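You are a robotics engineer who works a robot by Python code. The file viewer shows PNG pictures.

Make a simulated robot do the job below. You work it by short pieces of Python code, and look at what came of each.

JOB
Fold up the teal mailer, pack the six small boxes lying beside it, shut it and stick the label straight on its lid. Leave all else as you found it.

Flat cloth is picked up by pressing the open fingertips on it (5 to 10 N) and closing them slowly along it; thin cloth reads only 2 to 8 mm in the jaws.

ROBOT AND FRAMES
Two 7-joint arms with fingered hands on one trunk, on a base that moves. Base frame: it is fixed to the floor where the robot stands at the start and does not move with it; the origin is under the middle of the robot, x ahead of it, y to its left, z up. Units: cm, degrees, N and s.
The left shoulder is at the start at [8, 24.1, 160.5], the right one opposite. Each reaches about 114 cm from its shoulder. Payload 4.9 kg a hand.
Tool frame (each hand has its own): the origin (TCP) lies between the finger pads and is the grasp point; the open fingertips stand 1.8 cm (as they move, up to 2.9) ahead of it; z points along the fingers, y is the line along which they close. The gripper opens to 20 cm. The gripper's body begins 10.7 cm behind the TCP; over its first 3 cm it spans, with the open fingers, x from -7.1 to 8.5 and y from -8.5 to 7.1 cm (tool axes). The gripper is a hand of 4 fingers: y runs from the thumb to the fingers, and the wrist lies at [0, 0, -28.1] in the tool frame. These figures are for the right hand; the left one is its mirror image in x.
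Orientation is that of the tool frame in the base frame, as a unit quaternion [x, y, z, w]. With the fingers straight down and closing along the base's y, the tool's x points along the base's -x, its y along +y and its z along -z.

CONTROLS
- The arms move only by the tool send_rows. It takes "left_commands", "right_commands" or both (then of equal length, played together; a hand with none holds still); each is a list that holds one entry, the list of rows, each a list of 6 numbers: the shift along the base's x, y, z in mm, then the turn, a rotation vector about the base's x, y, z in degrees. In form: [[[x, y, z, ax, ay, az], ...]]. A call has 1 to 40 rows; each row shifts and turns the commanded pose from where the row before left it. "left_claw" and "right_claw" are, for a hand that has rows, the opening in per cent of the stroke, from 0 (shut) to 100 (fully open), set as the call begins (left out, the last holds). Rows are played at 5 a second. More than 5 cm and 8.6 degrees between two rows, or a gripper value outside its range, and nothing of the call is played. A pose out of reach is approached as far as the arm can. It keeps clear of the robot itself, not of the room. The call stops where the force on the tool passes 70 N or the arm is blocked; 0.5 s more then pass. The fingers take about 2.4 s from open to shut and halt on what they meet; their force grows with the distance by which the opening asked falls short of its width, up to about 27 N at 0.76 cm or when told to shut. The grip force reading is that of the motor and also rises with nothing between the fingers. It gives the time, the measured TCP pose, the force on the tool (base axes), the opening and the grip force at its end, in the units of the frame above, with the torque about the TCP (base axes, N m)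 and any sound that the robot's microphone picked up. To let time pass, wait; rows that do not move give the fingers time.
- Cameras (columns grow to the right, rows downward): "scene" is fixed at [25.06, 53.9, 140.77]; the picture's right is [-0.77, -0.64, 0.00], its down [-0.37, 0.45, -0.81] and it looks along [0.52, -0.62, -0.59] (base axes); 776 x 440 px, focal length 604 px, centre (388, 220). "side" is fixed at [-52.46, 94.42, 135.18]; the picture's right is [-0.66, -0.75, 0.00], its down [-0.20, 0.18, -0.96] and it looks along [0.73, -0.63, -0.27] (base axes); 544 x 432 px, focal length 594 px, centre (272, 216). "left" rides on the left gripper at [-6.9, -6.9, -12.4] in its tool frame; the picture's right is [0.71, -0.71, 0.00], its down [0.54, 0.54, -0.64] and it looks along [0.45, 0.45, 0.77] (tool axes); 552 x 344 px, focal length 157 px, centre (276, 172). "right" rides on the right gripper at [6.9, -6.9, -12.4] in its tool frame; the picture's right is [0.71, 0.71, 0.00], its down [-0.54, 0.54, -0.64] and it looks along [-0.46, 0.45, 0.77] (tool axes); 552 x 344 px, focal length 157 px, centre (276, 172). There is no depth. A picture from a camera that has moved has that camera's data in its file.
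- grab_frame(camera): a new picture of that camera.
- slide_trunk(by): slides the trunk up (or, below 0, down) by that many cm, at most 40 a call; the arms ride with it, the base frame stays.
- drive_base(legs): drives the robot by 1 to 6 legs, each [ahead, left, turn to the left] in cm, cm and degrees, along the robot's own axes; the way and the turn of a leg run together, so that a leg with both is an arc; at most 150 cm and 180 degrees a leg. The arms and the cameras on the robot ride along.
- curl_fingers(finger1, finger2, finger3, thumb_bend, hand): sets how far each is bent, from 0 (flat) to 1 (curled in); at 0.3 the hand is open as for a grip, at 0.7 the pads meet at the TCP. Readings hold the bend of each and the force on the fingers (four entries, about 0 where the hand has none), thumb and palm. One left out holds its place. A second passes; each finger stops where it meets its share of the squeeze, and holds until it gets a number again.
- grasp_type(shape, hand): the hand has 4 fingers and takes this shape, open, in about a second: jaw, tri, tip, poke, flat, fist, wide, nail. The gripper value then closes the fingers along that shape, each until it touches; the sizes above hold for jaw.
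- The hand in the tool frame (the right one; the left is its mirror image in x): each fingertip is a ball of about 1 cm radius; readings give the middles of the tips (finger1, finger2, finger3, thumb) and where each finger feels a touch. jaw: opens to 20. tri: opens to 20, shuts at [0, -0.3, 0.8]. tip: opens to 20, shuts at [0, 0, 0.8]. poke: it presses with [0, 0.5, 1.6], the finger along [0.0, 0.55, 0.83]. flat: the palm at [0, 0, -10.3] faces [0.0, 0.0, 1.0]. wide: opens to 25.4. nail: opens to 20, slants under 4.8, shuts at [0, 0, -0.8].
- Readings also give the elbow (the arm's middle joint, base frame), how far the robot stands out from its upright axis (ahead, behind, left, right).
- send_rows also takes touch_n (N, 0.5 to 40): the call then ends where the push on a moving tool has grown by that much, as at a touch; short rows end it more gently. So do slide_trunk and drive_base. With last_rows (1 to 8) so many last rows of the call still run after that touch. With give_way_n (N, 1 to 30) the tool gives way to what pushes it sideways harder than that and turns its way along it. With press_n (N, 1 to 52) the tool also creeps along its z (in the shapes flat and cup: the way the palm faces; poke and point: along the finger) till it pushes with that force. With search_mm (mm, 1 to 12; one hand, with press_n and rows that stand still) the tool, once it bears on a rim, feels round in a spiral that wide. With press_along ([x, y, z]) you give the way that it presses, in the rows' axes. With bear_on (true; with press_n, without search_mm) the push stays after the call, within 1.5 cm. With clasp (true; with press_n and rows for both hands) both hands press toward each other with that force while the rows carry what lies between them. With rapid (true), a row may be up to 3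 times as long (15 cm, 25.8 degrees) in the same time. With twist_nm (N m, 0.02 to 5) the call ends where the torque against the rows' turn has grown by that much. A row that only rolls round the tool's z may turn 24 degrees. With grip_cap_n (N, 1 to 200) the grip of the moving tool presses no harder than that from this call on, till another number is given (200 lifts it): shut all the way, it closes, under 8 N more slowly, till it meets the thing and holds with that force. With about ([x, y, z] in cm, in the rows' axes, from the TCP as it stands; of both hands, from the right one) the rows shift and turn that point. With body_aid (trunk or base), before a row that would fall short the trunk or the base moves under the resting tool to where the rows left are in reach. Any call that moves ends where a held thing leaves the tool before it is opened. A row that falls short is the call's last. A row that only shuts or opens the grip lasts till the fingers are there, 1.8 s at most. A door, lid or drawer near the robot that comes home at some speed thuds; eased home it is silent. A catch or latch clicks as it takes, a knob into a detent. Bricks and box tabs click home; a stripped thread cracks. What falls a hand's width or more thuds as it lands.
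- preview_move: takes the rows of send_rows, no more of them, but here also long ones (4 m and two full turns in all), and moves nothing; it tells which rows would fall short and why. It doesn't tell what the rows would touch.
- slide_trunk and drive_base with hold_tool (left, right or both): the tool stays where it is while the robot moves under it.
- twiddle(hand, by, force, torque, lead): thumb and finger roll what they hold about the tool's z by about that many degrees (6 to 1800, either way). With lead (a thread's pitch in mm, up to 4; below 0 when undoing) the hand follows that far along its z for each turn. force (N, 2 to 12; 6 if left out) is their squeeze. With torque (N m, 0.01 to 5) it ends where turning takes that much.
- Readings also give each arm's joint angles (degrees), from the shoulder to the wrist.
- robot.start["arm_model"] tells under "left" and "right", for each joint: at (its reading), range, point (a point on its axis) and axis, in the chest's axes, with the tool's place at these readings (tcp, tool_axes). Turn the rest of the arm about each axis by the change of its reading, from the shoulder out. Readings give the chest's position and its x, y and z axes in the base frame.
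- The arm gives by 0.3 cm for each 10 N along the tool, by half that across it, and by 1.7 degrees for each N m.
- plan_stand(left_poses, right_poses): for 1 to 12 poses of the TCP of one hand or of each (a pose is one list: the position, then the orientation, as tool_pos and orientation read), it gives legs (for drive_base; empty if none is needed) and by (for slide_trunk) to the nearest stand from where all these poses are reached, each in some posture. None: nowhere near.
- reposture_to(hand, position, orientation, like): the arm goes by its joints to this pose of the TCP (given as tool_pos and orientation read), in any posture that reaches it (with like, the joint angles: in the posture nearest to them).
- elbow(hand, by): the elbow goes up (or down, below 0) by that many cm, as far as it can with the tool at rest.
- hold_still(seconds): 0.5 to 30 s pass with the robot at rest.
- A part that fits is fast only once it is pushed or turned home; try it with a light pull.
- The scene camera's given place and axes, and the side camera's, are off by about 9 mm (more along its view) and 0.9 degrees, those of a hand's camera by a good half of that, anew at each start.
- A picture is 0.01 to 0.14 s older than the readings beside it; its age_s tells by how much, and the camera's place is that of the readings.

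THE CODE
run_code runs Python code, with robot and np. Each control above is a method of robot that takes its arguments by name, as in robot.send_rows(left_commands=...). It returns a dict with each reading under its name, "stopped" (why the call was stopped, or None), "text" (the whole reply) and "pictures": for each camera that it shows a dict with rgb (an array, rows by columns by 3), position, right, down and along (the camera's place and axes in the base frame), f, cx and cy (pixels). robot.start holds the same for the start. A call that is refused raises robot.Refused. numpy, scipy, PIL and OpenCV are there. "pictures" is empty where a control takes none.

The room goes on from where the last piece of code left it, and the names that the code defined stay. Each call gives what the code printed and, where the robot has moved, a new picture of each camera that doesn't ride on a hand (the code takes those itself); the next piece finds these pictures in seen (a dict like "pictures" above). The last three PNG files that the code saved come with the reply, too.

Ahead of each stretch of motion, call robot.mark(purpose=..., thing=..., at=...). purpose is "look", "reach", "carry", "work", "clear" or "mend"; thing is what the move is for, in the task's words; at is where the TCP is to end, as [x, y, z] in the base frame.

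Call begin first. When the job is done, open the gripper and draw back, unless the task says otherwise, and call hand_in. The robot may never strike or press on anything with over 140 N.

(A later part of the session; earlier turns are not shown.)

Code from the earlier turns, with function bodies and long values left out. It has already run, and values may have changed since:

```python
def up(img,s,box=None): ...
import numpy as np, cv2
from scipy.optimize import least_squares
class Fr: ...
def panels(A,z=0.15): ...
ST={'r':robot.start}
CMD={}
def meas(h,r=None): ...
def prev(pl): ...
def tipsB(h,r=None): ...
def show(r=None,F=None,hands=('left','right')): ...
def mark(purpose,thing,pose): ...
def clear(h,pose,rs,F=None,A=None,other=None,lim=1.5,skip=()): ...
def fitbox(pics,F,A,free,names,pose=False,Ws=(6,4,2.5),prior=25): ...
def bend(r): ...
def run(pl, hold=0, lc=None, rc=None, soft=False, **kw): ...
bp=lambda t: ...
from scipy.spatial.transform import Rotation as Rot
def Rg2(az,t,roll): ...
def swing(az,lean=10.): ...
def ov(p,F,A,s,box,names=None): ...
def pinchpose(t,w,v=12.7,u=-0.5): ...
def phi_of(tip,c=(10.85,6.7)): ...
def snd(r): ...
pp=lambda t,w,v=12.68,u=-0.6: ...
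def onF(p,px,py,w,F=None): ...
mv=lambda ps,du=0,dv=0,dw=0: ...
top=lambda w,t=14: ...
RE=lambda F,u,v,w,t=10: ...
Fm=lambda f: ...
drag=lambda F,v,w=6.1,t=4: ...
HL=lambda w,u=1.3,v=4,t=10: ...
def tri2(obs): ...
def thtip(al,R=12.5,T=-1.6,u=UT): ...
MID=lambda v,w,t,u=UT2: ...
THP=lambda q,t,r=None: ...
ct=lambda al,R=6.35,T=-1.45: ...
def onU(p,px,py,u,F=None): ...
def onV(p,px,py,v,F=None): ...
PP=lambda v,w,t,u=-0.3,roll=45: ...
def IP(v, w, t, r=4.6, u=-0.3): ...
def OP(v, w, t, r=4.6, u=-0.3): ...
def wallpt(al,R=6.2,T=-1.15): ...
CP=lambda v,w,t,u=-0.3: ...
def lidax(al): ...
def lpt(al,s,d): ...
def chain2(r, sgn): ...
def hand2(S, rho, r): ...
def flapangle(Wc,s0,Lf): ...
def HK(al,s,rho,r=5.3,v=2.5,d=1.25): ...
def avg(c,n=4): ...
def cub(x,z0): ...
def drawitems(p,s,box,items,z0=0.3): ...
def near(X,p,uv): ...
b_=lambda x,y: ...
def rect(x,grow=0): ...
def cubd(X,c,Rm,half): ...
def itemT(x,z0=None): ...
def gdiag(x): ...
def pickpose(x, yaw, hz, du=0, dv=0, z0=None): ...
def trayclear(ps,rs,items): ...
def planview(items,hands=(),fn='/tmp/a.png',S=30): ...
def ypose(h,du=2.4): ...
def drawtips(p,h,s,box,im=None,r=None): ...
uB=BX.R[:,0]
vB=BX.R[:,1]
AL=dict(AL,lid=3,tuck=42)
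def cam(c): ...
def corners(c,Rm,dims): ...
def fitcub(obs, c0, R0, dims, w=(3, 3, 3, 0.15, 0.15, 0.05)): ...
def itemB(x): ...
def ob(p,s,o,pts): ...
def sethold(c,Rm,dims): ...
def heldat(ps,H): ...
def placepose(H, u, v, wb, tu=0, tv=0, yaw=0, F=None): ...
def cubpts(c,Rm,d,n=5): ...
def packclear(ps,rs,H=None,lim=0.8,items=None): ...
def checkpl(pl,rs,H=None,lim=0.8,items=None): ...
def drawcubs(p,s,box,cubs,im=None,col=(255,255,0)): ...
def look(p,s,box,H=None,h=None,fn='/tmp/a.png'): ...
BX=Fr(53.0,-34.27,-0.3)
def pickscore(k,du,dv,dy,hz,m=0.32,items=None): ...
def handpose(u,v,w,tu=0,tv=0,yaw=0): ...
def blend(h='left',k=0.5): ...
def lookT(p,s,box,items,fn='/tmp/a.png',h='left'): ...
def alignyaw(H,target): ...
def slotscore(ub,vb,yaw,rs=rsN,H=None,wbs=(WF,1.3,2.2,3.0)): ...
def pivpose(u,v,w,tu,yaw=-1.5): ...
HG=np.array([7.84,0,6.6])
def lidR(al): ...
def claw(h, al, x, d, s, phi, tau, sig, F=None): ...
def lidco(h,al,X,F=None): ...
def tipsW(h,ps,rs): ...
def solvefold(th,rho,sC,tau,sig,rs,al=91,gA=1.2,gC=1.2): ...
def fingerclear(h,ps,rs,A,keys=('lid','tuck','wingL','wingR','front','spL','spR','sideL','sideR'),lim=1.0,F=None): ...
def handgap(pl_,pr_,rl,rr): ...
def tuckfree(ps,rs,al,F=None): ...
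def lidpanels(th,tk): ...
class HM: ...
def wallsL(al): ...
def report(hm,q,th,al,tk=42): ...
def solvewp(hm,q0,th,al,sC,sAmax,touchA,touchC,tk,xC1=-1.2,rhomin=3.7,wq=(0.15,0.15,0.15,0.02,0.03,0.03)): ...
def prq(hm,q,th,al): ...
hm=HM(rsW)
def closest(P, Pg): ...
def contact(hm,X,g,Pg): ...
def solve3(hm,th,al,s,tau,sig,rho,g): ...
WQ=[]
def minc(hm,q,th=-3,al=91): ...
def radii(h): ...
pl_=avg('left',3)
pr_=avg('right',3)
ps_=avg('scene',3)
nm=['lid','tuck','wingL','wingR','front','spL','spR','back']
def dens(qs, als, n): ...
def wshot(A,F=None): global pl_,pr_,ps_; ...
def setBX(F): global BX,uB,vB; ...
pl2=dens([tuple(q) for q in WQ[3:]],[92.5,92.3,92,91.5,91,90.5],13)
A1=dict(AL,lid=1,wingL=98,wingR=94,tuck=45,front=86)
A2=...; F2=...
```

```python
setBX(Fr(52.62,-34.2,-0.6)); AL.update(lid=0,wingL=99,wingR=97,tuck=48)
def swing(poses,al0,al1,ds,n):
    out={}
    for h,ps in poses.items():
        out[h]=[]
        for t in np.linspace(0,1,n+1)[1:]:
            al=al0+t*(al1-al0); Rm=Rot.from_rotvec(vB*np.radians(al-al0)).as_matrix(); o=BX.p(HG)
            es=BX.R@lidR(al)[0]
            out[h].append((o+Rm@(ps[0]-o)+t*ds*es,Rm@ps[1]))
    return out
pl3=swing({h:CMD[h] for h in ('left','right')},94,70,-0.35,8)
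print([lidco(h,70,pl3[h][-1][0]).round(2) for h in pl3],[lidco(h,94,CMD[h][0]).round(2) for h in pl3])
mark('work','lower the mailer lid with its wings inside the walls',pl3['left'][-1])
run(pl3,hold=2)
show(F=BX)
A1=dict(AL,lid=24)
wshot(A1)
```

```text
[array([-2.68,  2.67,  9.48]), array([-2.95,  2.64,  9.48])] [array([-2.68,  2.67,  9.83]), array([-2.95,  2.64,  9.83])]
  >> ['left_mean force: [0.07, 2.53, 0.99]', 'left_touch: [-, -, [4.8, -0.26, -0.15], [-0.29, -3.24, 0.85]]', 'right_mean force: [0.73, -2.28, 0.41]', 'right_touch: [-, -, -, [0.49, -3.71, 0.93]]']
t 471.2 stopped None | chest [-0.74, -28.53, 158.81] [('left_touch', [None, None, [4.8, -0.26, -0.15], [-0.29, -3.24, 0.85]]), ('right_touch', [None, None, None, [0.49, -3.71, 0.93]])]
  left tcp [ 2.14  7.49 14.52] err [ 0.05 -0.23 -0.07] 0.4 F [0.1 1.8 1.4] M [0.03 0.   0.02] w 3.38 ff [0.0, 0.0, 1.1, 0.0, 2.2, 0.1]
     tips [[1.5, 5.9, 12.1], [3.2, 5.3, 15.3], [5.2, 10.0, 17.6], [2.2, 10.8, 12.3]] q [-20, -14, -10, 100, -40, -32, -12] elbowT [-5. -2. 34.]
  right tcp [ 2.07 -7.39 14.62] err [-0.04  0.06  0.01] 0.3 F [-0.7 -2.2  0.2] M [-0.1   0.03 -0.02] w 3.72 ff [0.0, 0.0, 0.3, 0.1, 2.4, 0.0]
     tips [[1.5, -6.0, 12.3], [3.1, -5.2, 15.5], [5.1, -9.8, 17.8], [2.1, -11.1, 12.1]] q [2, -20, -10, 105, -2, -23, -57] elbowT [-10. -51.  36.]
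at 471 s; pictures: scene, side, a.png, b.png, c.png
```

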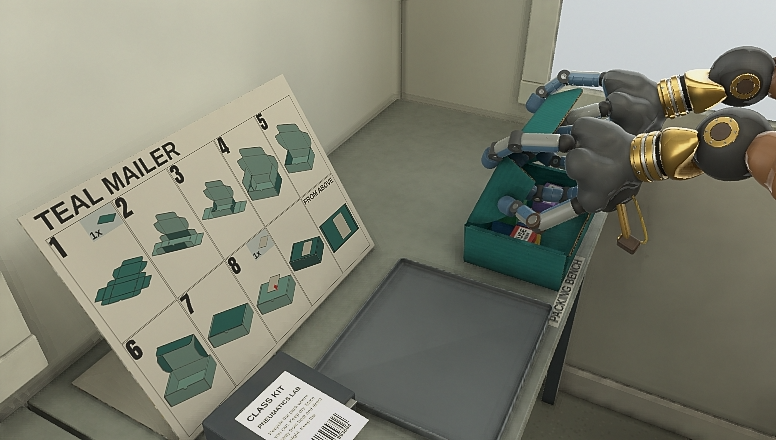

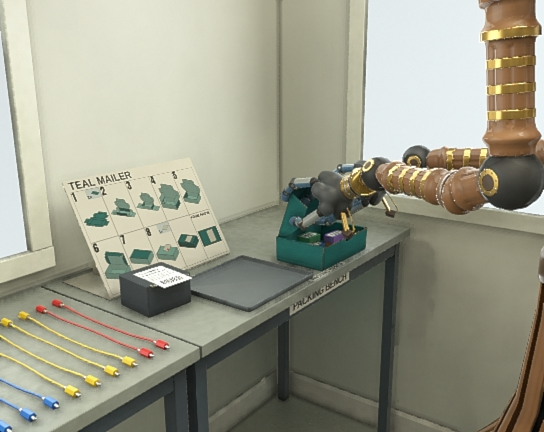

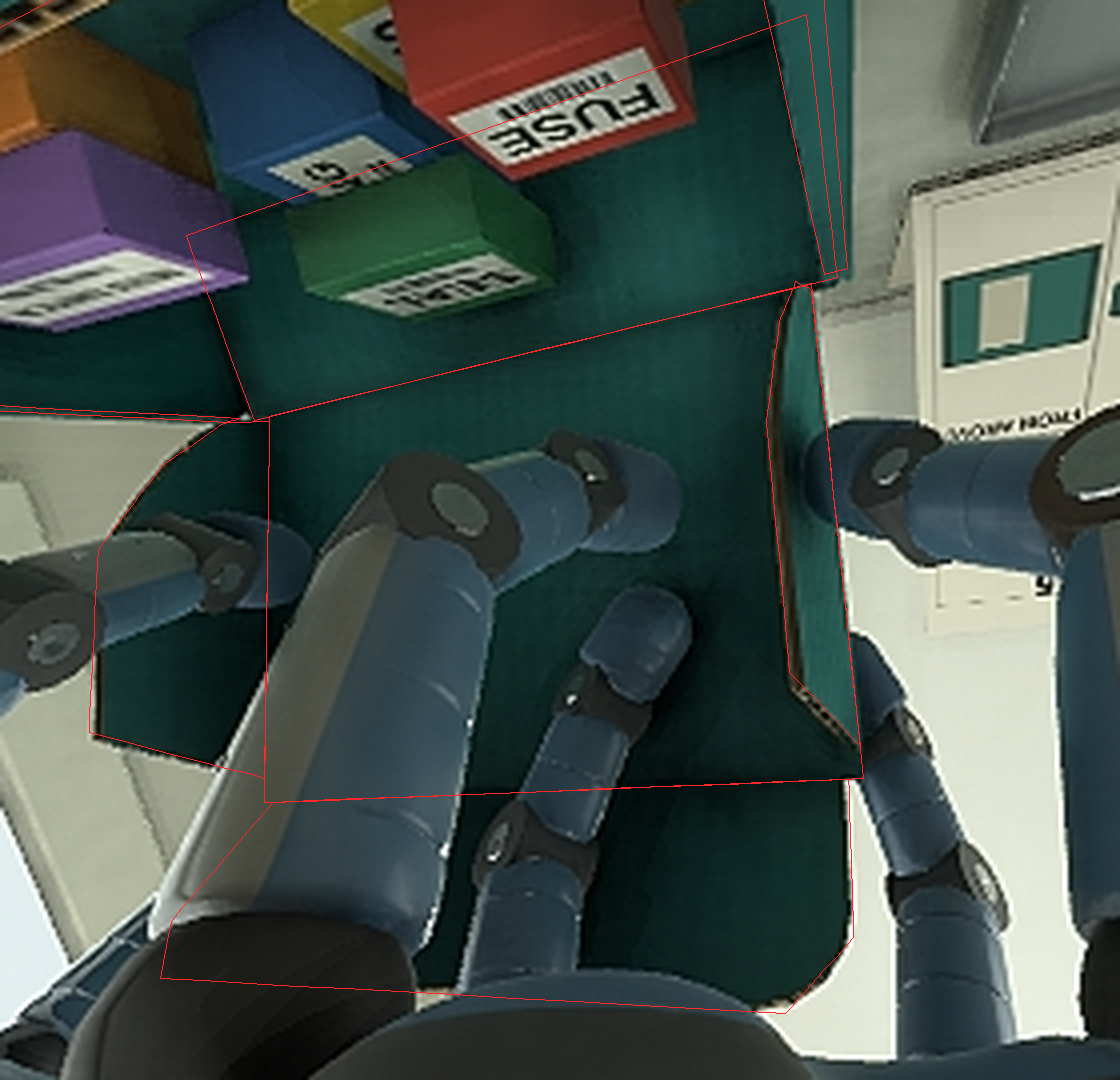

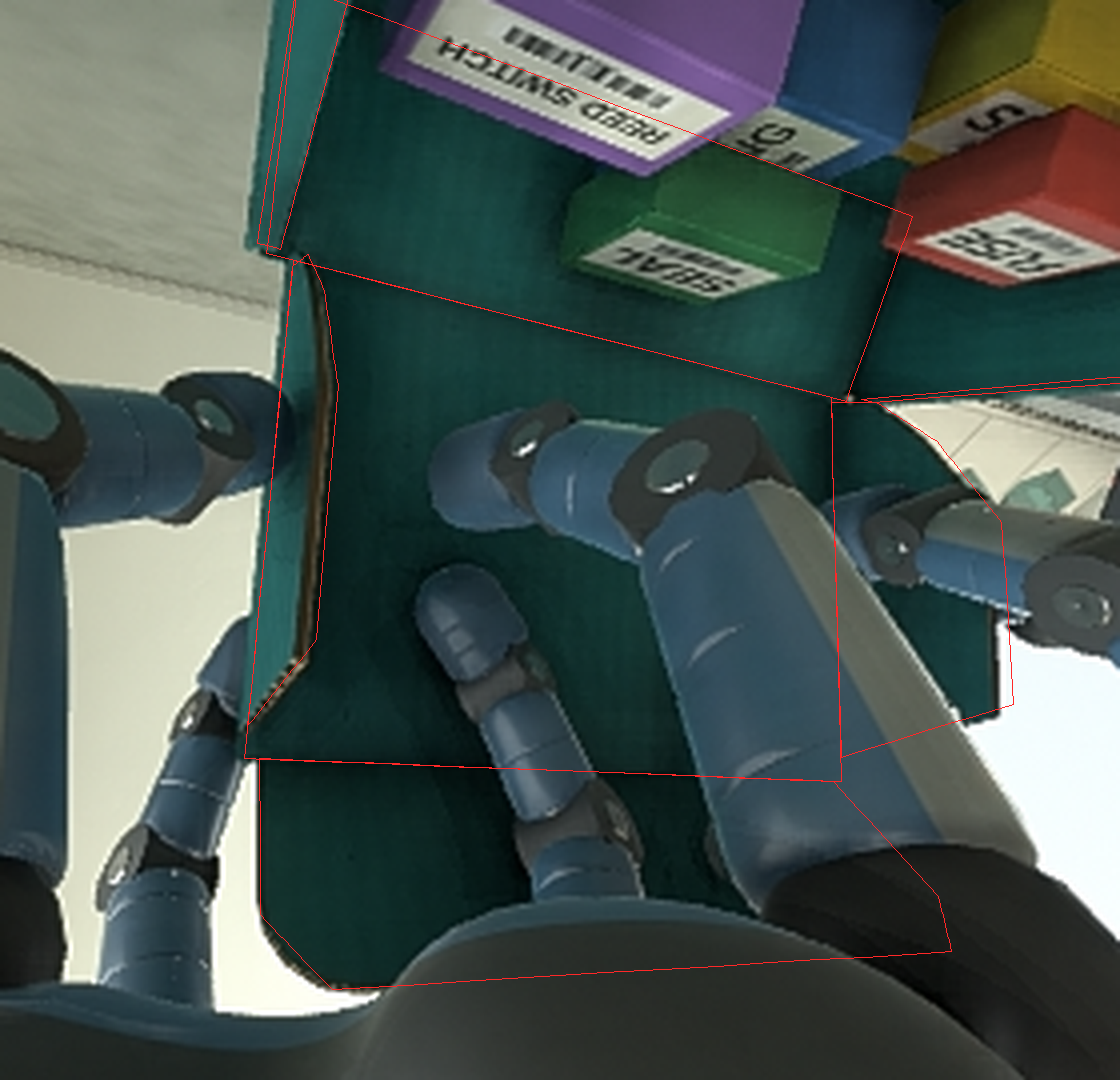

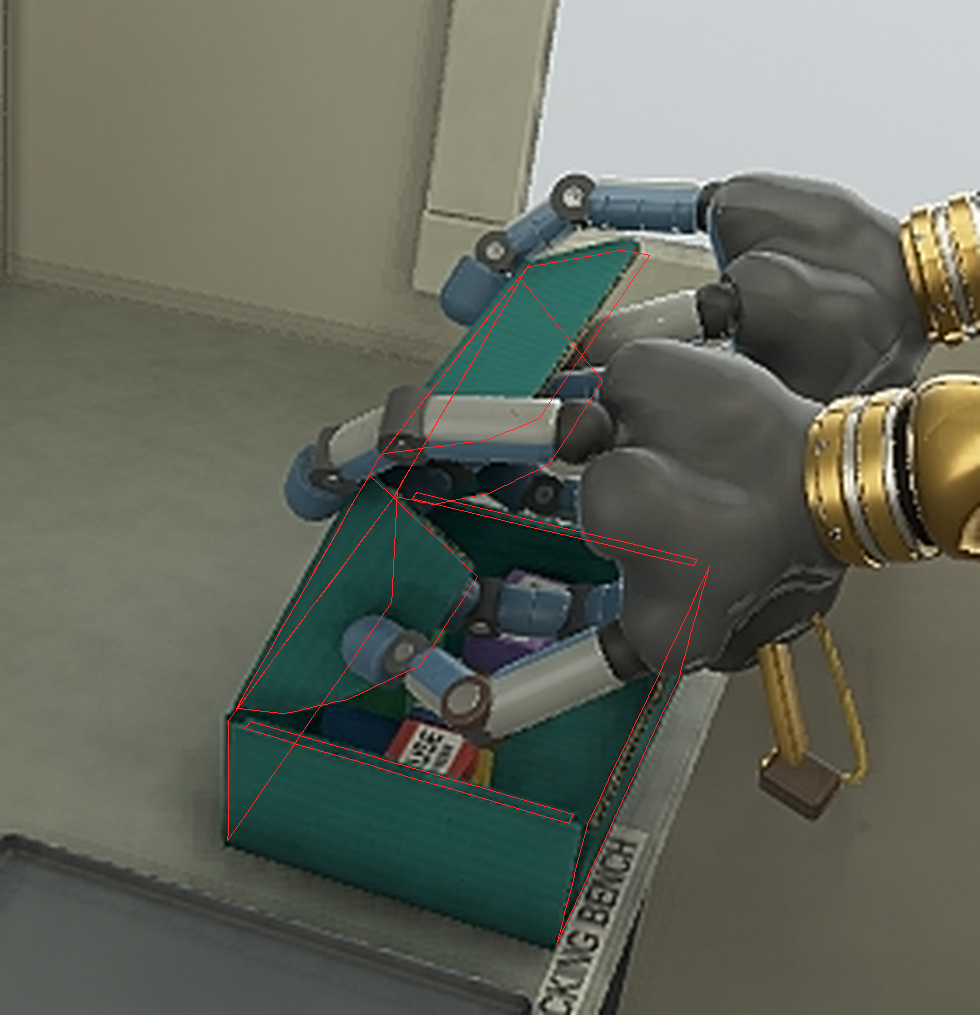

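```python
RS={'left':[2.84,2.46,4.99,3.98],'right':[2.67,2.5,4.92,4.43]}
pl4=swing({h:CMD[h] for h in ('left','right')},70,48,-0.2,11)
for i,al in enumerate(np.linspace(70,48,12)[1:]):
    A=dict(AL,lid=94-al)
    if al<58:
        for h in RS:
            print(round(al),h[0],clear(h,pl4[h][i],RS[h],BX,A,lim=2.0,skip=('items','lid','tuck','wingL','wingR','earfL','earfR','inL','inR')), fingerclear(h,pl4[h][i],RS[h],A,keys=('front',),lim=2))
    P=panels(A,0.15)['wingL']; 
    if al<58: print('   wing pts w',P[:,2].round(1))
print(prev(pl4))
```

```text
56 l {'front': (1.1, 'f1prox')} {'front-f1prox': 1.03}
56 r {'front': (1.1, 'f1prox')} {'front-f1prox': 1.12}
   wing pts w [ 6.8  6.5  7.2  8.9 13.1 17.9]
54 l {'front': (0.5, 'f1prox')} {'front-f1prox': 0.5}
54 r {'front': (0.6, 'f1prox')} {'front-f1prox': 0.6}
   wing pts w [ 6.8  6.4  7.1  8.6 12.7 17.6]
52 l {'front': (0.0, 'f1prox')} {'front-f1prox': -0.02}
52 r {'front': (0.1, 'f1prox'), 'sideR': (1.9, 'thdist'), 'spR': (1.9, 'thdist')} {'front-f1prox': 0.08}
   wing pts w [ 6.8  6.3  6.9  8.3 12.3 17.3]
50 l {'front': (-0.5, 'f1prox'), 'sideL': (1.7, 'thdist'), 'spL': (1.7, 'thdist')} {'front-f1prox': -0.51}
50 r {'front': (-0.4, 'f1prox'), 'sideR': (1.6, 'thdist'), 'spR': (1.6, 'thdist')} {'front-f1prox': -0.41}
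   wing pts w [ 6.7  6.2  6.7  8.  11.9 17. ]
48 l {'front': (-0.8, 'f1prox'), 'sideL': (1.4, 'thdist'), 'spL': (1.4, 'thdist')} {'front-f1prox': -0.87}
48 r {'front': (-0.8, 'f1prox'), 'sideR': (1.3, 'thdist'), 'spR': (1.3, 'thdist')} {'front-f1prox': -0.8}
   wing pts w [ 6.7  6.2  6.5  7.7 11.5 16.7]
preview 11 rows: every row is in reach
left fingertips at the last pose, as now bent (base frame): [[57.4, -16.7, 89.2], [57.9, -17.4, 92.9], [57.9, -12.5, 95.8], [56.9, -11.9, 89.6]]
right fingertips at the last pose, as now bent (base frame): [[59.8, -28.3, 89.3], [60.0, -27.5, 92.9], [61.8, -31.8, 95.9], [61.4, -33.2, 89.4]]
None
at 471 s; pictures: scene, side
```

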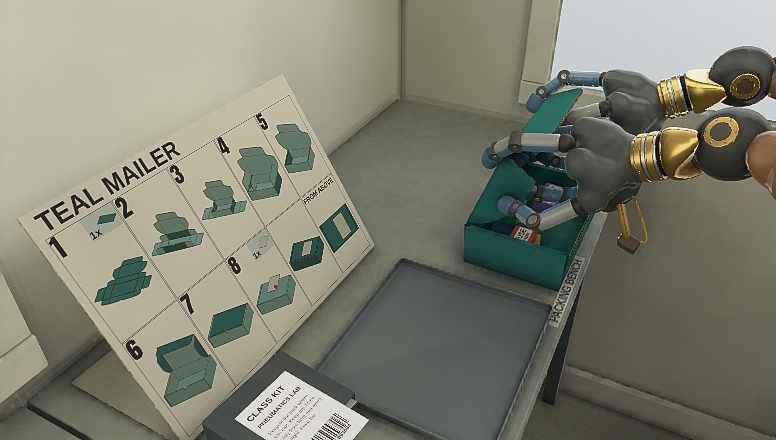

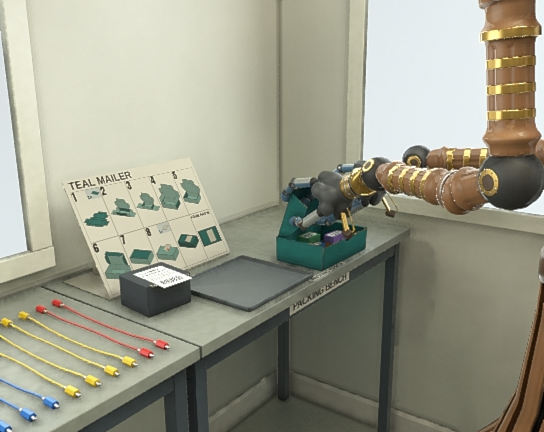

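```python
def qof(h,al,ps):
    f=lambda q:np.r_[claw(h,al,*q)[0]-ps[0],10*Rot.from_matrix(claw(h,al,*q)[1]@ps[1].T).as_rotvec()]
    return least_squares(f,WQ[-1]).x
for h in RS:
    q=qof(h,70,meas(h)); print(h,q.round(2)); X,o=report(HM(RS[h]),q,98,70,48); print({k:round(float(v),2) for k,v in o.items() if v<0.8 or k=='gap'})
qn=qof('right',70,meas('right'))
for r1 in (2.7,1.2):
  hm2=HM([r1,2.5,4.95,4.3])
  for al in (50,46,43):
    for tk in (45,38):
        def res(q):
            X,o=report(hm2,q,96,al,tk); lo=lambda v_,m:min(0,v_-m); C2=X[hm2.tip['th']]; C1=X[hm2.tip['f3']]
            return np.r_[10*o['wing-th'],5*lo(C2[1],2.9),10*lo(o['lid-f2'],0.05),10*(min(o['lid-f3'],o['wing-f3'])+0.1),5*lo(-0.3,C1[0]),5*lo(-1.1,C1[1]),5*lo(o['tuck-f2'],-0.1),5*lo(o['tuck-f3'],0),5*lo(o['tuck-bo'],0.2),5*lo(o['front-f1'],0.25),5*lo(o['side-th'],0.4),3*lo(o['gap'],2.8),(q-qn)*[.2,.2,.2,.03,.03,.03]]
        s=least_squares(res,qn,x_scale=[1,1,1,8,8,8],max_nfev=40); print(r1,tk,round(np.sqrt((s.fun[:-6]**2).sum()),2),end=' ')
        X,o=report(hm2,s.x,96,al,tk); print(al,s.x.round(1),{g:X[i].round(1).tolist() for g,i in hm2.tip.items()},{k:round(float(v_),1) for k,v_ in o.items() if v_<0.7 or k=='gap'})
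```

```text
left [-3.02  2.12  8.8  27.48 41.74  9.77]
{'wing-f3': -0.27, 'wing-th': -0.35, 'lid-f2': 0.17, 'lid-f3': -0.36, 'tuck-f2': 0.21, 'tuck-f3': -0.03, 'gap': 2.98}
right [-3.11  2.15  8.92 27.41 41.77 10.23]
{'wing-f3': -0.36, 'wing-th': -0.05, 'lid-f2': 0.2, 'lid-f3': -0.48, 'tuck-f2': 0.13, 'tuck-f3': -0.15, 'gap': 2.82}
2.7 45 0.02 50 [-2.9  2.2  9.5 25.6 39.2 10.5] {'f1': [-4.2, 4.1, 8.1], 'f2': [-5.1, 1.5, 10.5], 'f3': [-0.6, -1.4, 12.0], 'th': [0.8, 3.4, 7.7]} {'wing-f3': -0.1, 'wing-th': -0.0, 'lid-f2': 0.3, 'lid-f3': -0.1, 'tuck-f2': -0.1, 'tuck-f3': 0.1, 'front-f1': 0.2, 'gap': 3.2}
2.7 38 0.0 50 [-2.8  2.2  9.3 28.1 39.4 10. ] {'f1': [-4.2, 4.1, 8.0], 'f2': [-4.9, 1.4, 10.4], 'f3': [-0.3, -1.3, 11.8], 'th': [0.8, 3.6, 7.5]} {'wing-f3': -0.1, 'wing-th': -0.0, 'lid-f2': 0.2, 'lid-f3': -0.1, 'tuck-f2': 0.4, 'tuck-f3': 0.3, 'front-f1': 0.2, 'gap': 3.5}
2.7 45 5.72 46 [-2.9  2.   8.8 27.5 42.1 10.2] {'f1': [-4.3, 3.8, 7.4], 'f2': [-5.0, 1.2, 9.9], 'f3': [-0.4, -1.4, 11.4], 'th': [0.8, 3.2, 7.0]} {'wing-f3': -0.1, 'wing-th': -0.1, 'lid-f2': 0.0, 'lid-f3': -0.2, 'tuck-f2': 0.4, 'tuck-f3': 0.1, 'front-f1': -0.9, 'gap': 3.2}
2.7 38 5.72 46 [-2.9  2.   8.8 27.5 42.1 10.2] {'f1': [-4.3, 3.8, 7.4], 'f2': [-5.0, 1.2, 9.9], 'f3': [-0.4, -1.4, 11.4], 'th': [0.8, 3.2, 7.0]} {'wing-f3': -0.1, 'wing-th': -0.1, 'lid-f2': 0.0, 'lid-f3': -0.2, 'tuck-f3': 0.1, 'front-f1': -0.9, 'gap': 3.2}
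2.7 45 5.75 43 [-2.9  2.   8.8 27.4 42.1 10.2] {'f1': [-4.3, 3.8, 7.4], 'f2': [-5.0, 1.2, 9.9], 'f3': [-0.4, -1.4, 11.4], 'th': [0.8, 3.2, 7.0]} {'wing-f3': -0.1, 'wing-th': -0.1, 'lid-f2': 0.0, 'lid-f3': -0.2, 'tuck-f2': 0.4, 'tuck-f3': 0.1, 'front-f1': -0.9, 'side-th': 0.7, 'gap': 3.2}
2.7 38 5.75 43 [-2.9  2.   8.8 27.4 42.1 10.2] {'f1': [-4.3, 3.8, 7.4], 'f2': [-5.0, 1.2, 9.9], 'f3': [-0.4, -1.4, 11.4], 'th': [0.8, 3.2, 7.0]} {'wing-f3': -0.1, 'wing-th': -0.1, 'lid-f2': 0.0, 'lid-f3': -0.2, 'tuck-f3': 0.1, 'front-f1': -0.9, 'side-th': 0.7, 'gap': 3.2}
1.2 45 0.0 50 [-2.8  2.   9.  27.5 41.2 10.5] {'f1': [-3.4, 2.9, 8.3], 'f2': [-5.0, 1.3, 10.0], 'f3': [-0.3, -1.4, 11.5], 'th': [0.9, 3.3, 7.1]} {'wing-f3': -0.1, 'wing-th': -0.0, 'lid-f2': 0.1, 'lid-f3': -0.1, 'tuck-f2': 0.2, 'tuck-f3': 0.2, 'front-f1': 0.5, 'gap': 3.5}
1.2 38 0.0 50 [-2.8  2.   9.  27.5 41.2 10.5] {'f1': [-3.4, 2.9, 8.3], 'f2': [-5.0, 1.3, 10.0], 'f3': [-0.3, -1.4, 11.5], 'th': [0.9, 3.3, 7.1]} {'wing-f3': -0.1, 'wing-th': -0.0, 'lid-f2': 0.1, 'lid-f3': -0.1, 'tuck-f3': 0.2, 'front-f1': 0.5, 'gap': 3.5}
1.2 45 1.18 46 [-3.   2.4  9.5 24.1 36.6 10. ] {'f1': [-3.5, 3.3, 9.0], 'f2': [-5.2, 1.6, 10.5], 'f3': [-0.8, -1.4, 11.9], 'th': [0.8, 3.6, 8.0]} {'wing-f3': -0.0, 'wing-th': -0.0, 'lid-f2': 0.4, 'lid-f3': -0.1, 'tuck-f2': -0.2, 'tuck-f3': 0.0, 'front-f1': 0.0, 'gap': 2.8}
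1.2 38 0.01 46 [-2.8  2.3  9.7 28.3 37.6 10.1] {'f1': [-3.4, 3.2, 9.1], 'f2': [-5.0, 1.4, 10.7], 'f3': [-0.3, -1.3, 12.0], 'th': [0.8, 3.7, 7.9]} {'wing-f3': -0.1, 'wing-th': -0.0, 'lid-f2': 0.2, 'lid-f3': -0.1, 'tuck-f2': 0.1, 'tuck-f3': 0.3, 'front-f1': 0.2, 'gap': 3.6}
1.2 45 5.54 43 [-2.8  2.   8.9 27.5 41.4 10.3] {'f1': [-3.4, 2.8, 8.3], 'f2': [-5.0, 1.2, 9.9], 'f3': [-0.4, -1.4, 11.5], 'th': [0.8, 3.3, 7.1]} {'wing-f3': -0.1, 'wing-th': -0.0, 'lid-f2': 0.0, 'lid-f3': -0.1, 'tuck-f2': 0.3, 'tuck-f3': 0.2, 'front-f1': -0.9, 'gap': 3.4}
1.2 38 5.54 43 [-2.8  2.   8.9 27.5 41.4 10.3] {'f1': [-3.4, 2.8, 8.3], 'f2': [-5.0, 1.2, 9.9], 'f3': [-0.4, -1.4, 11.5], 'th': [0.8, 3.3, 7.1]} {'wing-f3': -0.1, 'wing-th': -0.0, 'lid-f2': 0.0, 'lid-f3': -0.1, 'tuck-f3': 0.2, 'front-f1': -0.9, 'gap': 3.4}
at 471 s; pictures: none, as the robot has not moved
```

```python
hm2=HM([2.75,2.5,4.95,4.3])
for tau in (41.8,38,35,32):
  for phi in (27.4,31):
    def res(y):
        q=[y[0],y[1],y[2],phi,tau,10]; X,o=report(hm2,q,96,50,45); C2=X[hm2.tip['th']]
        return [o['wing-th']+0.1,C2[2]-7.2,min(o['lid-f3'],o['wing-f3'])+0.4]
    y=least_squares(res,qn[:3]).x; q=np.r_[y,phi,tau,10]
    X,o=report(hm2,q,96,50,48)
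    print(q.round(2),{g:X[i].round(1).tolist() for g,i in hm2.tip.items()},{k:round(float(v_),1) for k,v_ in o.items() if (v_<0.7 or k=='gap') and 'front' not in k},[round(float(report(hm2,q,96,a_,48)[1]['front-f1']),1) for a_ in (53,51,49,47)])
```

```text
[-2.95  2.25  9.01 27.4  41.8  10.  ] {'f1': [-4.3, 4.1, 7.6], 'f2': [-5.1, 1.5, 10.1], 'f3': [-0.5, -1.2, 11.6], 'th': [0.7, 3.5, 7.2]} {'wing-f3': -0.4, 'wing-th': -0.1, 'lid-f2': 0.3, 'lid-f3': -0.4, 'tuck-f2': 0.1, 'tuck-f3': -0.0, 'gap': 3.1} [0.4, -0.2, -0.7, -1.2]
[-2.83  2.31  9.14 31.   41.8  10.  ] {'f1': [-4.4, 4.1, 7.8], 'f2': [-4.9, 1.5, 10.3], 'f3': [-0.1, -1.0, 11.6], 'th': [0.7, 3.8, 7.2]} {'wing-f3': -0.4, 'wing-th': -0.1, 'lid-f2': 0.3, 'lid-f3': -0.4, 'tuck-f2': -0.2, 'tuck-f3': 0.3, 'gap': 3.8} [0.6, 0.1, -0.4, -1.0]
[-2.99  2.53  8.93 27.4  38.   10.  ] {'f1': [-4.4, 4.5, 7.6], 'f2': [-5.1, 1.7, 9.9], 'f3': [-0.5, -1.0, 11.3], 'th': [0.7, 3.9, 7.2]} {'wing-f3': -0.4, 'wing-th': -0.1, 'lid-f2': 0.5, 'lid-f3': -0.4, 'tuck-f2': -0.1, 'tuck-f3': -0.0, 'gap': 3.1} [0.6, 0.1, -0.4, -0.9]
[-2.87  2.53  9.06 31.   38.   10.  ] {'f1': [-4.4, 4.5, 7.8], 'f2': [-4.9, 1.6, 10.1], 'f3': [-0.1, -0.9, 11.3], 'th': [0.7, 4.1, 7.2]} {'wing-f3': -0.4, 'wing-th': -0.1, 'lid-f2': 0.4, 'lid-f3': -0.4, 'tuck-f2': -0.5, 'tuck-f3': 0.4, 'gap': 3.8} [0.8, 0.3, -0.1, -0.6]
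[-3.02  2.75  8.87 27.4  35.   10.  ] {'f1': [-4.4, 4.8, 7.7], 'f2': [-5.2, 1.9, 9.8], 'f3': [-0.6, -1.0, 11.0], 'th': [0.7, 4.2, 7.2]} {'wing-f3': -0.4, 'wing-th': -0.1, 'lid-f3': -0.4, 'tuck-f2': -0.3, 'tuck-f3': 0.0, 'gap': 3.1} [0.6, 0.1, -0.4, -0.8]
[-2.89  2.68  8.98 31.   35.   10.  ] {'f1': [-4.4, 4.7, 7.8], 'f2': [-5.0, 1.7, 10.0], 'f3': [-0.2, -0.9, 11.0], 'th': [0.6, 4.3, 7.2]} {'wing-f3': -0.4, 'wing-th': -0.1, 'lid-f2': 0.5, 'lid-f3': -0.4, 'tuck-f2': -0.8, 'tuck-f3': 0.4, 'gap': 3.8} [1.0, 0.5, -0.1, -0.6]
[-3.05  2.95  8.8  27.4  32.   10.  ] {'f1': [-4.4, 5.1, 7.7], 'f2': [-5.2, 2.1, 9.7], 'f3': [-0.6, -0.9, 10.8], 'th': [0.6, 4.5, 7.2]} {'wing-f3': -0.4, 'wing-th': -0.1, 'lid-f3': -0.4, 'tuck-f2': -0.5, 'tuck-f3': 0.1, 'gap': 3.1} [0.8, 0.3, -0.3, -0.8]
[-2.92  2.83  8.91 31.   32.   10.  ] {'f1': [-4.4, 4.9, 7.9], 'f2': [-5.0, 1.8, 9.9], 'f3': [-0.2, -0.9, 10.8], 'th': [0.6, 4.6, 7.2]} {'wing-f3': -0.4, 'wing-th': -0.1, 'lid-f2': 0.6, 'lid-f3': -0.4, 'tuck-f2': -1.0, 'tuck-f3': 0.5, 'gap': 3.7} [1.2, 0.6, 0.1, -0.4]
at 471 s; pictures: none, as the robot has not moved
```

```python
pl4=swing({h:CMD[h] for h in ('left','right')},70,53.5,-0.05,7)
run(pl4,hold=2)
show(F=BX)
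A1=dict(AL,lid=40.5)
wshot(A1)
up(ps_['rgb'],8,(450,170,600,270)).save('/tmp/c.png')
```

```text
>> ['left_mean force: [-0.17, 2.54, 1.25]', 'left_touch: [-, -, [4.81, -0.34, -0.36], [-0.29, -3.27, 0.82]]', 'right_mean force: [0.54, -2.66, 0.94]', 'right_touch: [-, -, -, [0.42, -3.64, 0.89]]']
t 473.5 stopped None | chest [-0.78, -28.53, 158.81] [('left_touch', [None, None, [4.81, -0.34, -0.36], [-0.29, -3.27, 0.82]]), ('right_touch', [None, None, None, [0.42, -3.64, 0.89]])]
  left tcp [ 0.09  7.48 12.53] err [ 0.01 -0.24 -0.06] 0.3 F [-0.1  3.9  1.7] M [ 0.09  0.07 -0.01] w 3.34 ff [0.0, 0.0, 1.5, 0.0, 2.1, 0.0]
     tips [[0.1, 5.9, 10.0], [0.9, 5.3, 13.6], [2.2, 9.8, 16.4], [0.7, 10.8, 10.4]] q [-17, -15, -14, 87, -105, -24, 49] elbowT [-7. -2. 35.]
  right tcp [ 0.14 -7.44 12.56] err [ 0.04  0.01 -0.05] 0.3 F [-0.9 -2.4  1.6] M [-0.07 -0.04 -0.01] w 3.68 ff [0.0, 0.1, 0.1, 0.0, 2.4, 0.1]
     tips [[0.3, -6.0, 10.2], [0.9, -5.2, 13.7], [2.3, -10.0, 16.5], [0.8, -11.1, 10.1]] q [6, -22, -12, 93, -5, 8, -57] elbowT [-12. -50.  36.]
at 473 s; pictures: scene, side, a.png, b.png, c.png
```

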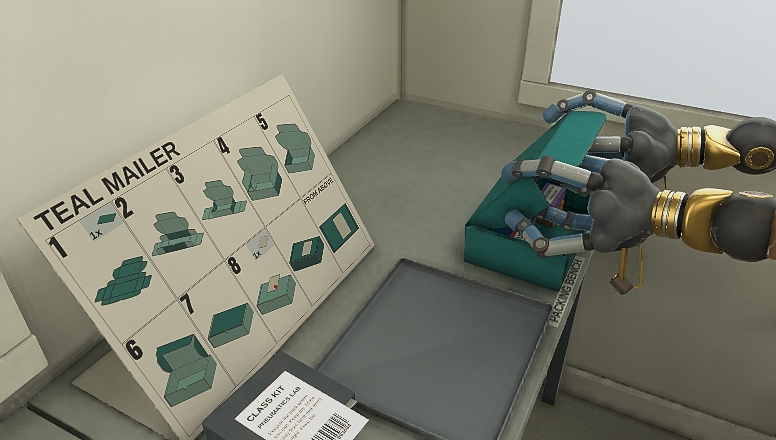

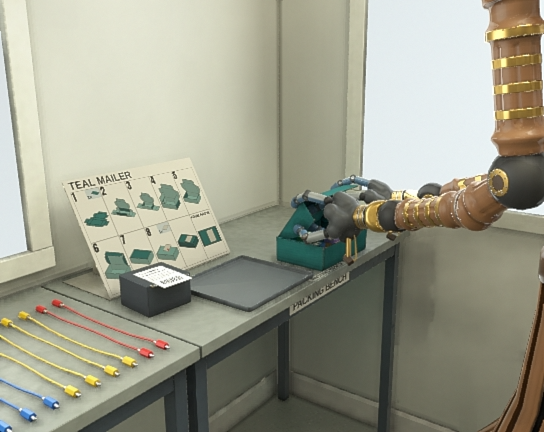

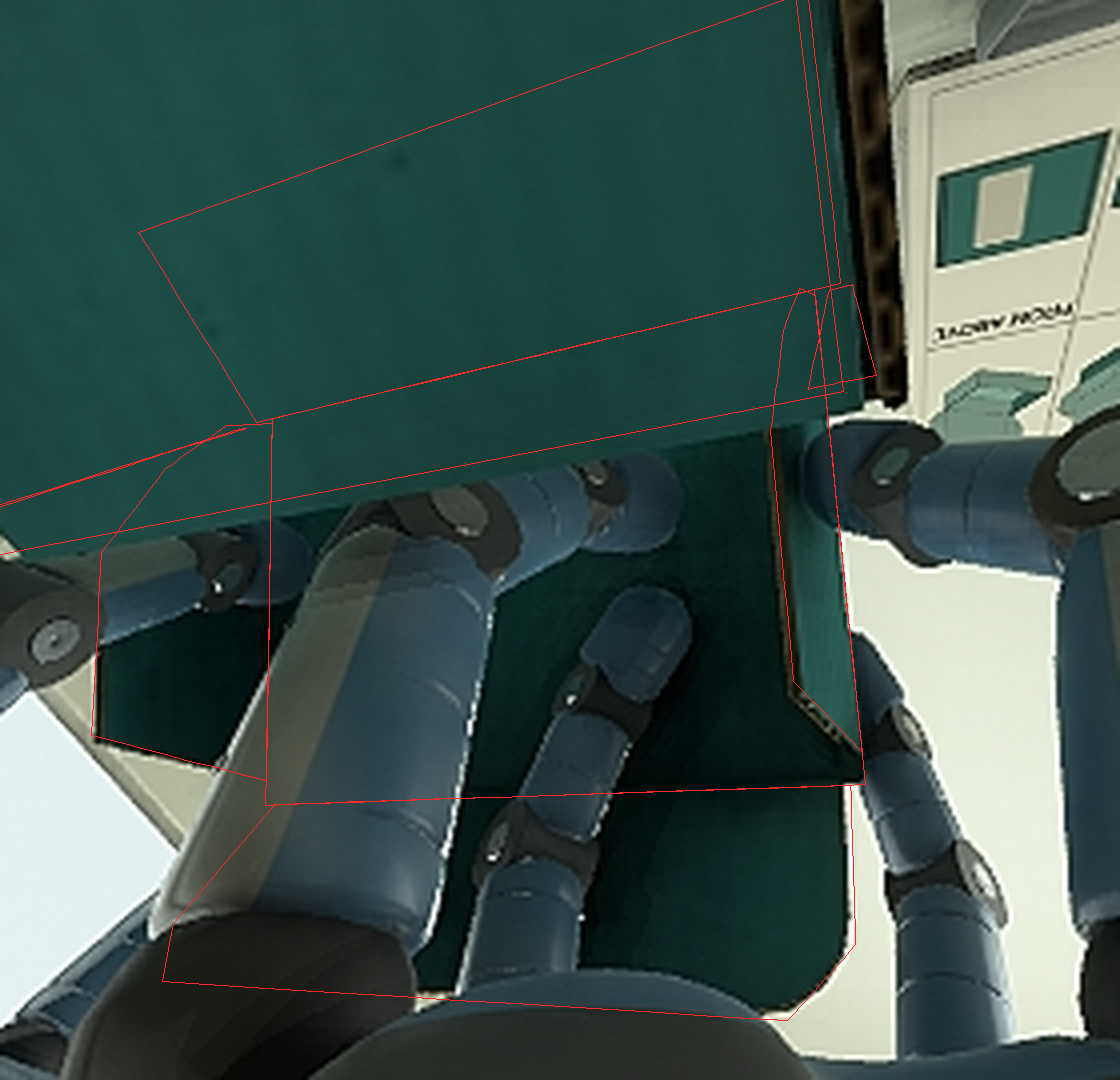

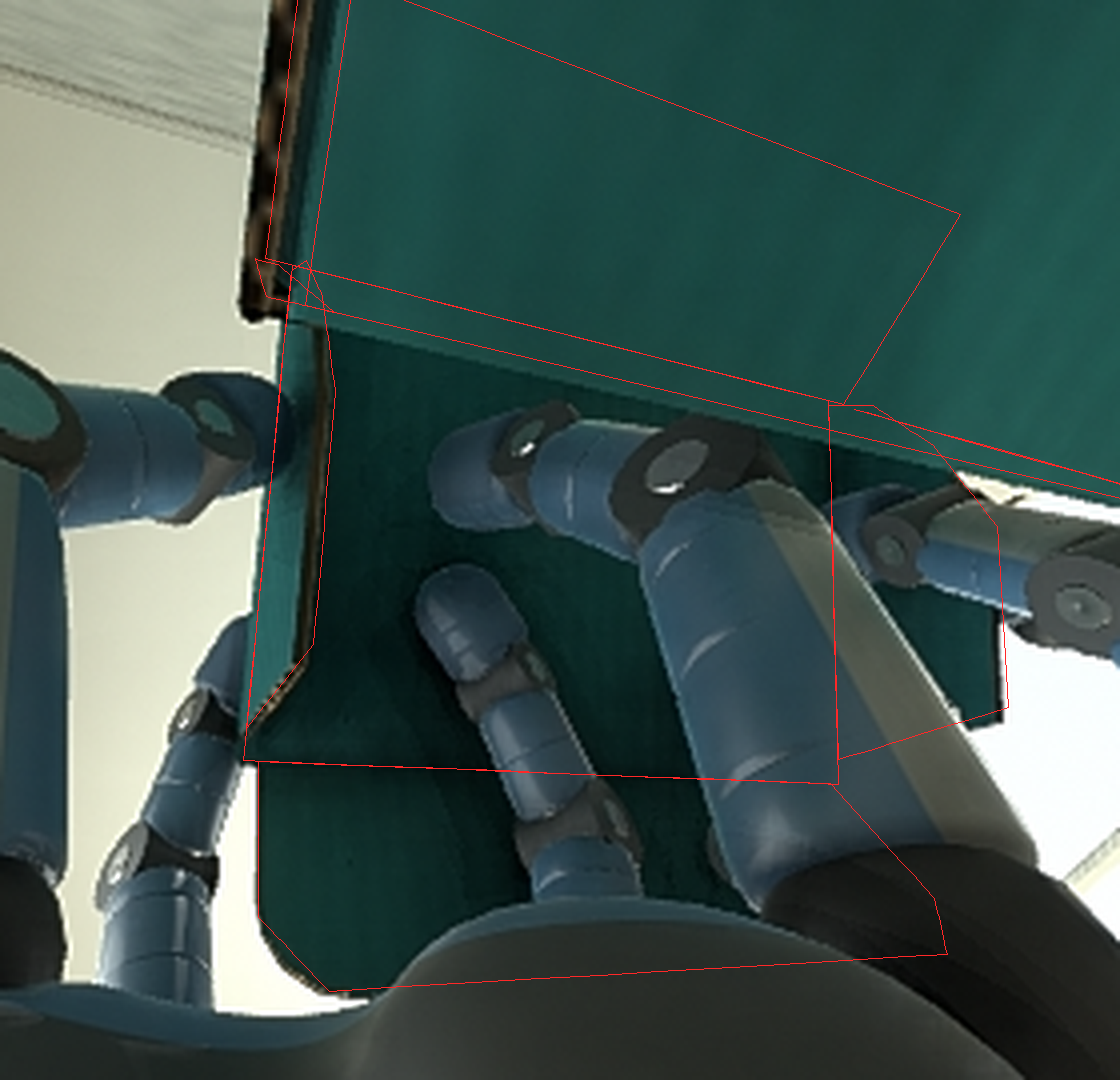

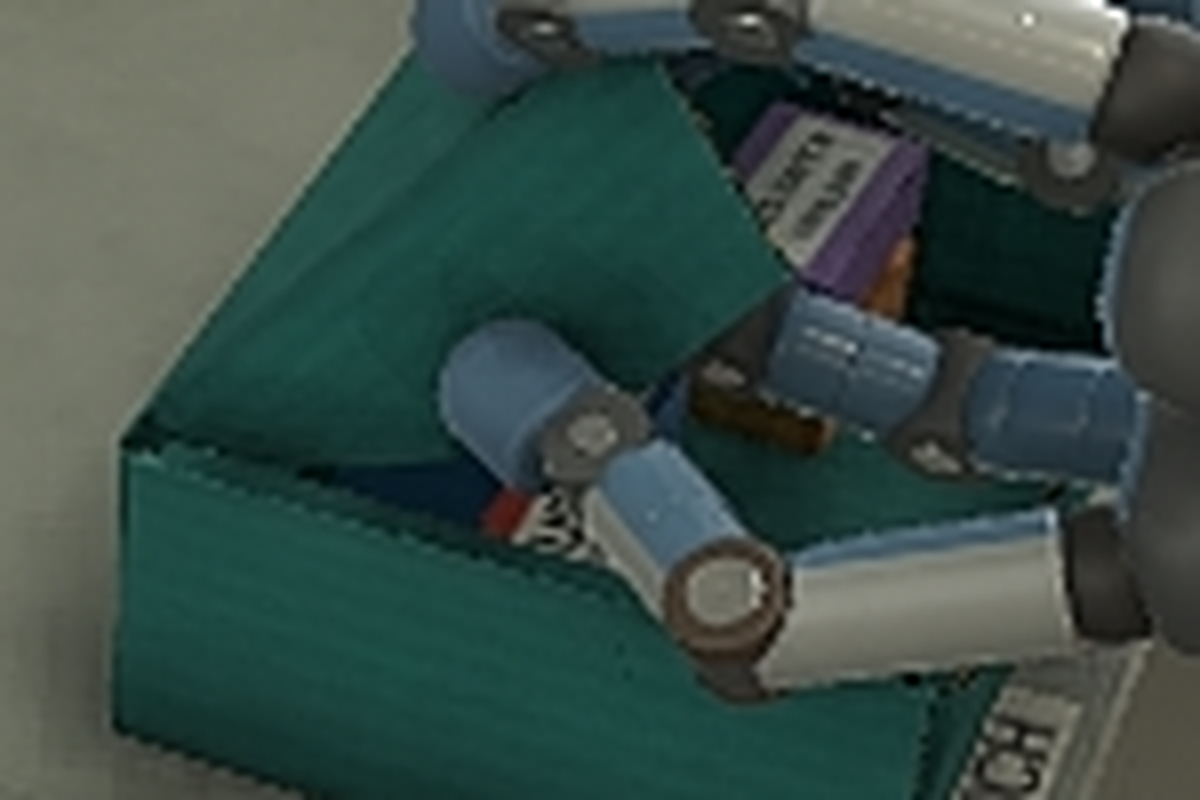

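```python
AL.update(lid=40.5)
mark('clear','side wings of the mailer lid',CMD['left'])
for h in ('left','right'):
    r=robot.curl_fingers(finger1=float(bend(1.3)),thumb_bend=float(bend(6.2)),hand=h); ST['r']=r
    show(F=BX)
A1=dict(AL,wingL=87,wingR=87)
wshot(A1)
ov(ps_,BX,A1,8,(450,150,600,270),['wingL','spL','lid']).save('/tmp/c.png')
for h in ('left','right'): print(h,radii(h),lidco(h,53.5,tipsB(h)).round(2))
```

```text
t 474.8 stopped None | chest [-0.79, -28.53, 158.81] [('left_touch', [None, None, [6.08, 0.57, -2.24], None]), ('right_touch', [None, None, None, [0.36, -3.64, 0.88]])]
  left tcp [ 0.07  7.6  12.61] err [-0.01 -0.12  0.02] 0.3 F [-0.1  1.7  2. ] M [-0.08  0.07 -0.02] w 4.42 ff [0.1, 0.0, 2.8, 0.1, 0.1, 0.0]
     tips [[0.5, 6.7, 11.2], [0.9, 5.4, 13.7], [2.3, 10.0, 16.3], [0.8, 12.4, 9.6]] q [-17, -15, -14, 87, -105, -24, 50] elbowT [-7. -2. 35.]
  right tcp [ 0.13 -7.43 12.55] err [ 0.03  0.02 -0.06] 0.4 F [ 1.3 -2.6  0.1] M [-0.04 -0.02 -0.03] w 3.65 ff [0.0, 0.1, 0.2, 0.0, 1.9, 0.1]
     tips [[0.3, -6.0, 10.2], [0.9, -5.2, 13.7], [2.1, -9.9, 16.6], [0.8, -11.1, 10.1]] q [6, -22, -12, 93, -5, 8, -57] elbowT [-12. -50.  36.]
t 476.1 stopped None | chest [-0.78, -28.53, 158.81] [('left_touch', [None, None, [4.58, -0.42, -0.27], None]), ('right_touch', [None, None, [-6.14, 0.62, -2.25], None])]
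  left tcp [ 0.11  7.58 12.62] err [ 0.03 -0.14  0.03] 0.3 F [1.8 2.4 2.5] M [-0.03  0.05 -0.07] w 4.65 ff [0.0, 0.2, 3.4, 0.0, 0.0, 0.0]
     tips [[0.6, 6.7, 11.2], [0.9, 5.4, 13.7], [2.1, 10.0, 16.1], [1.0, 12.6, 9.3]] q [-17, -15, -14, 87, -105, -24, 49] elbowT [-7. -2. 35.]
  right tcp [ 0.15 -7.41 12.55] err [ 0.04  0.04 -0.06] 0.5 F [-0.7 -2.   0.8] M [ 0.02  0.02 -0.04] w 4.83 ff [0.0, 0.0, 1.1, 0.0, 0.0, 0.0]
     tips [[0.6, -6.6, 11.2], [0.9, -5.2, 13.7], [2.2, -9.8, 16.3], [0.9, -12.6, 9.2]] q [5, -22, -11, 93, -5, 8, -57] elbowT [-12. -50.  36.]
left (array([1.5 , 2.46, 4.59, 6.06]), array([0.86, 0.84, 0.88, 0.82])) [[-3.7   3.09  8.02]
 [-5.04  1.35  9.85]
 [-0.37 -1.   11.06]
 [ 2.23  3.94  6.25]]
right (array([1.45, 2.5 , 4.82, 6.13]), array([0.87, 0.76, 0.93, 0.73])) [[-3.84  3.07  7.96]
 [-5.22  1.38  9.85]
 [-0.64 -1.27 11.17]
 [ 2.17  4.02  6.25]]
at 476 s; pictures: scene, side, a.png, b.png, c.png
```

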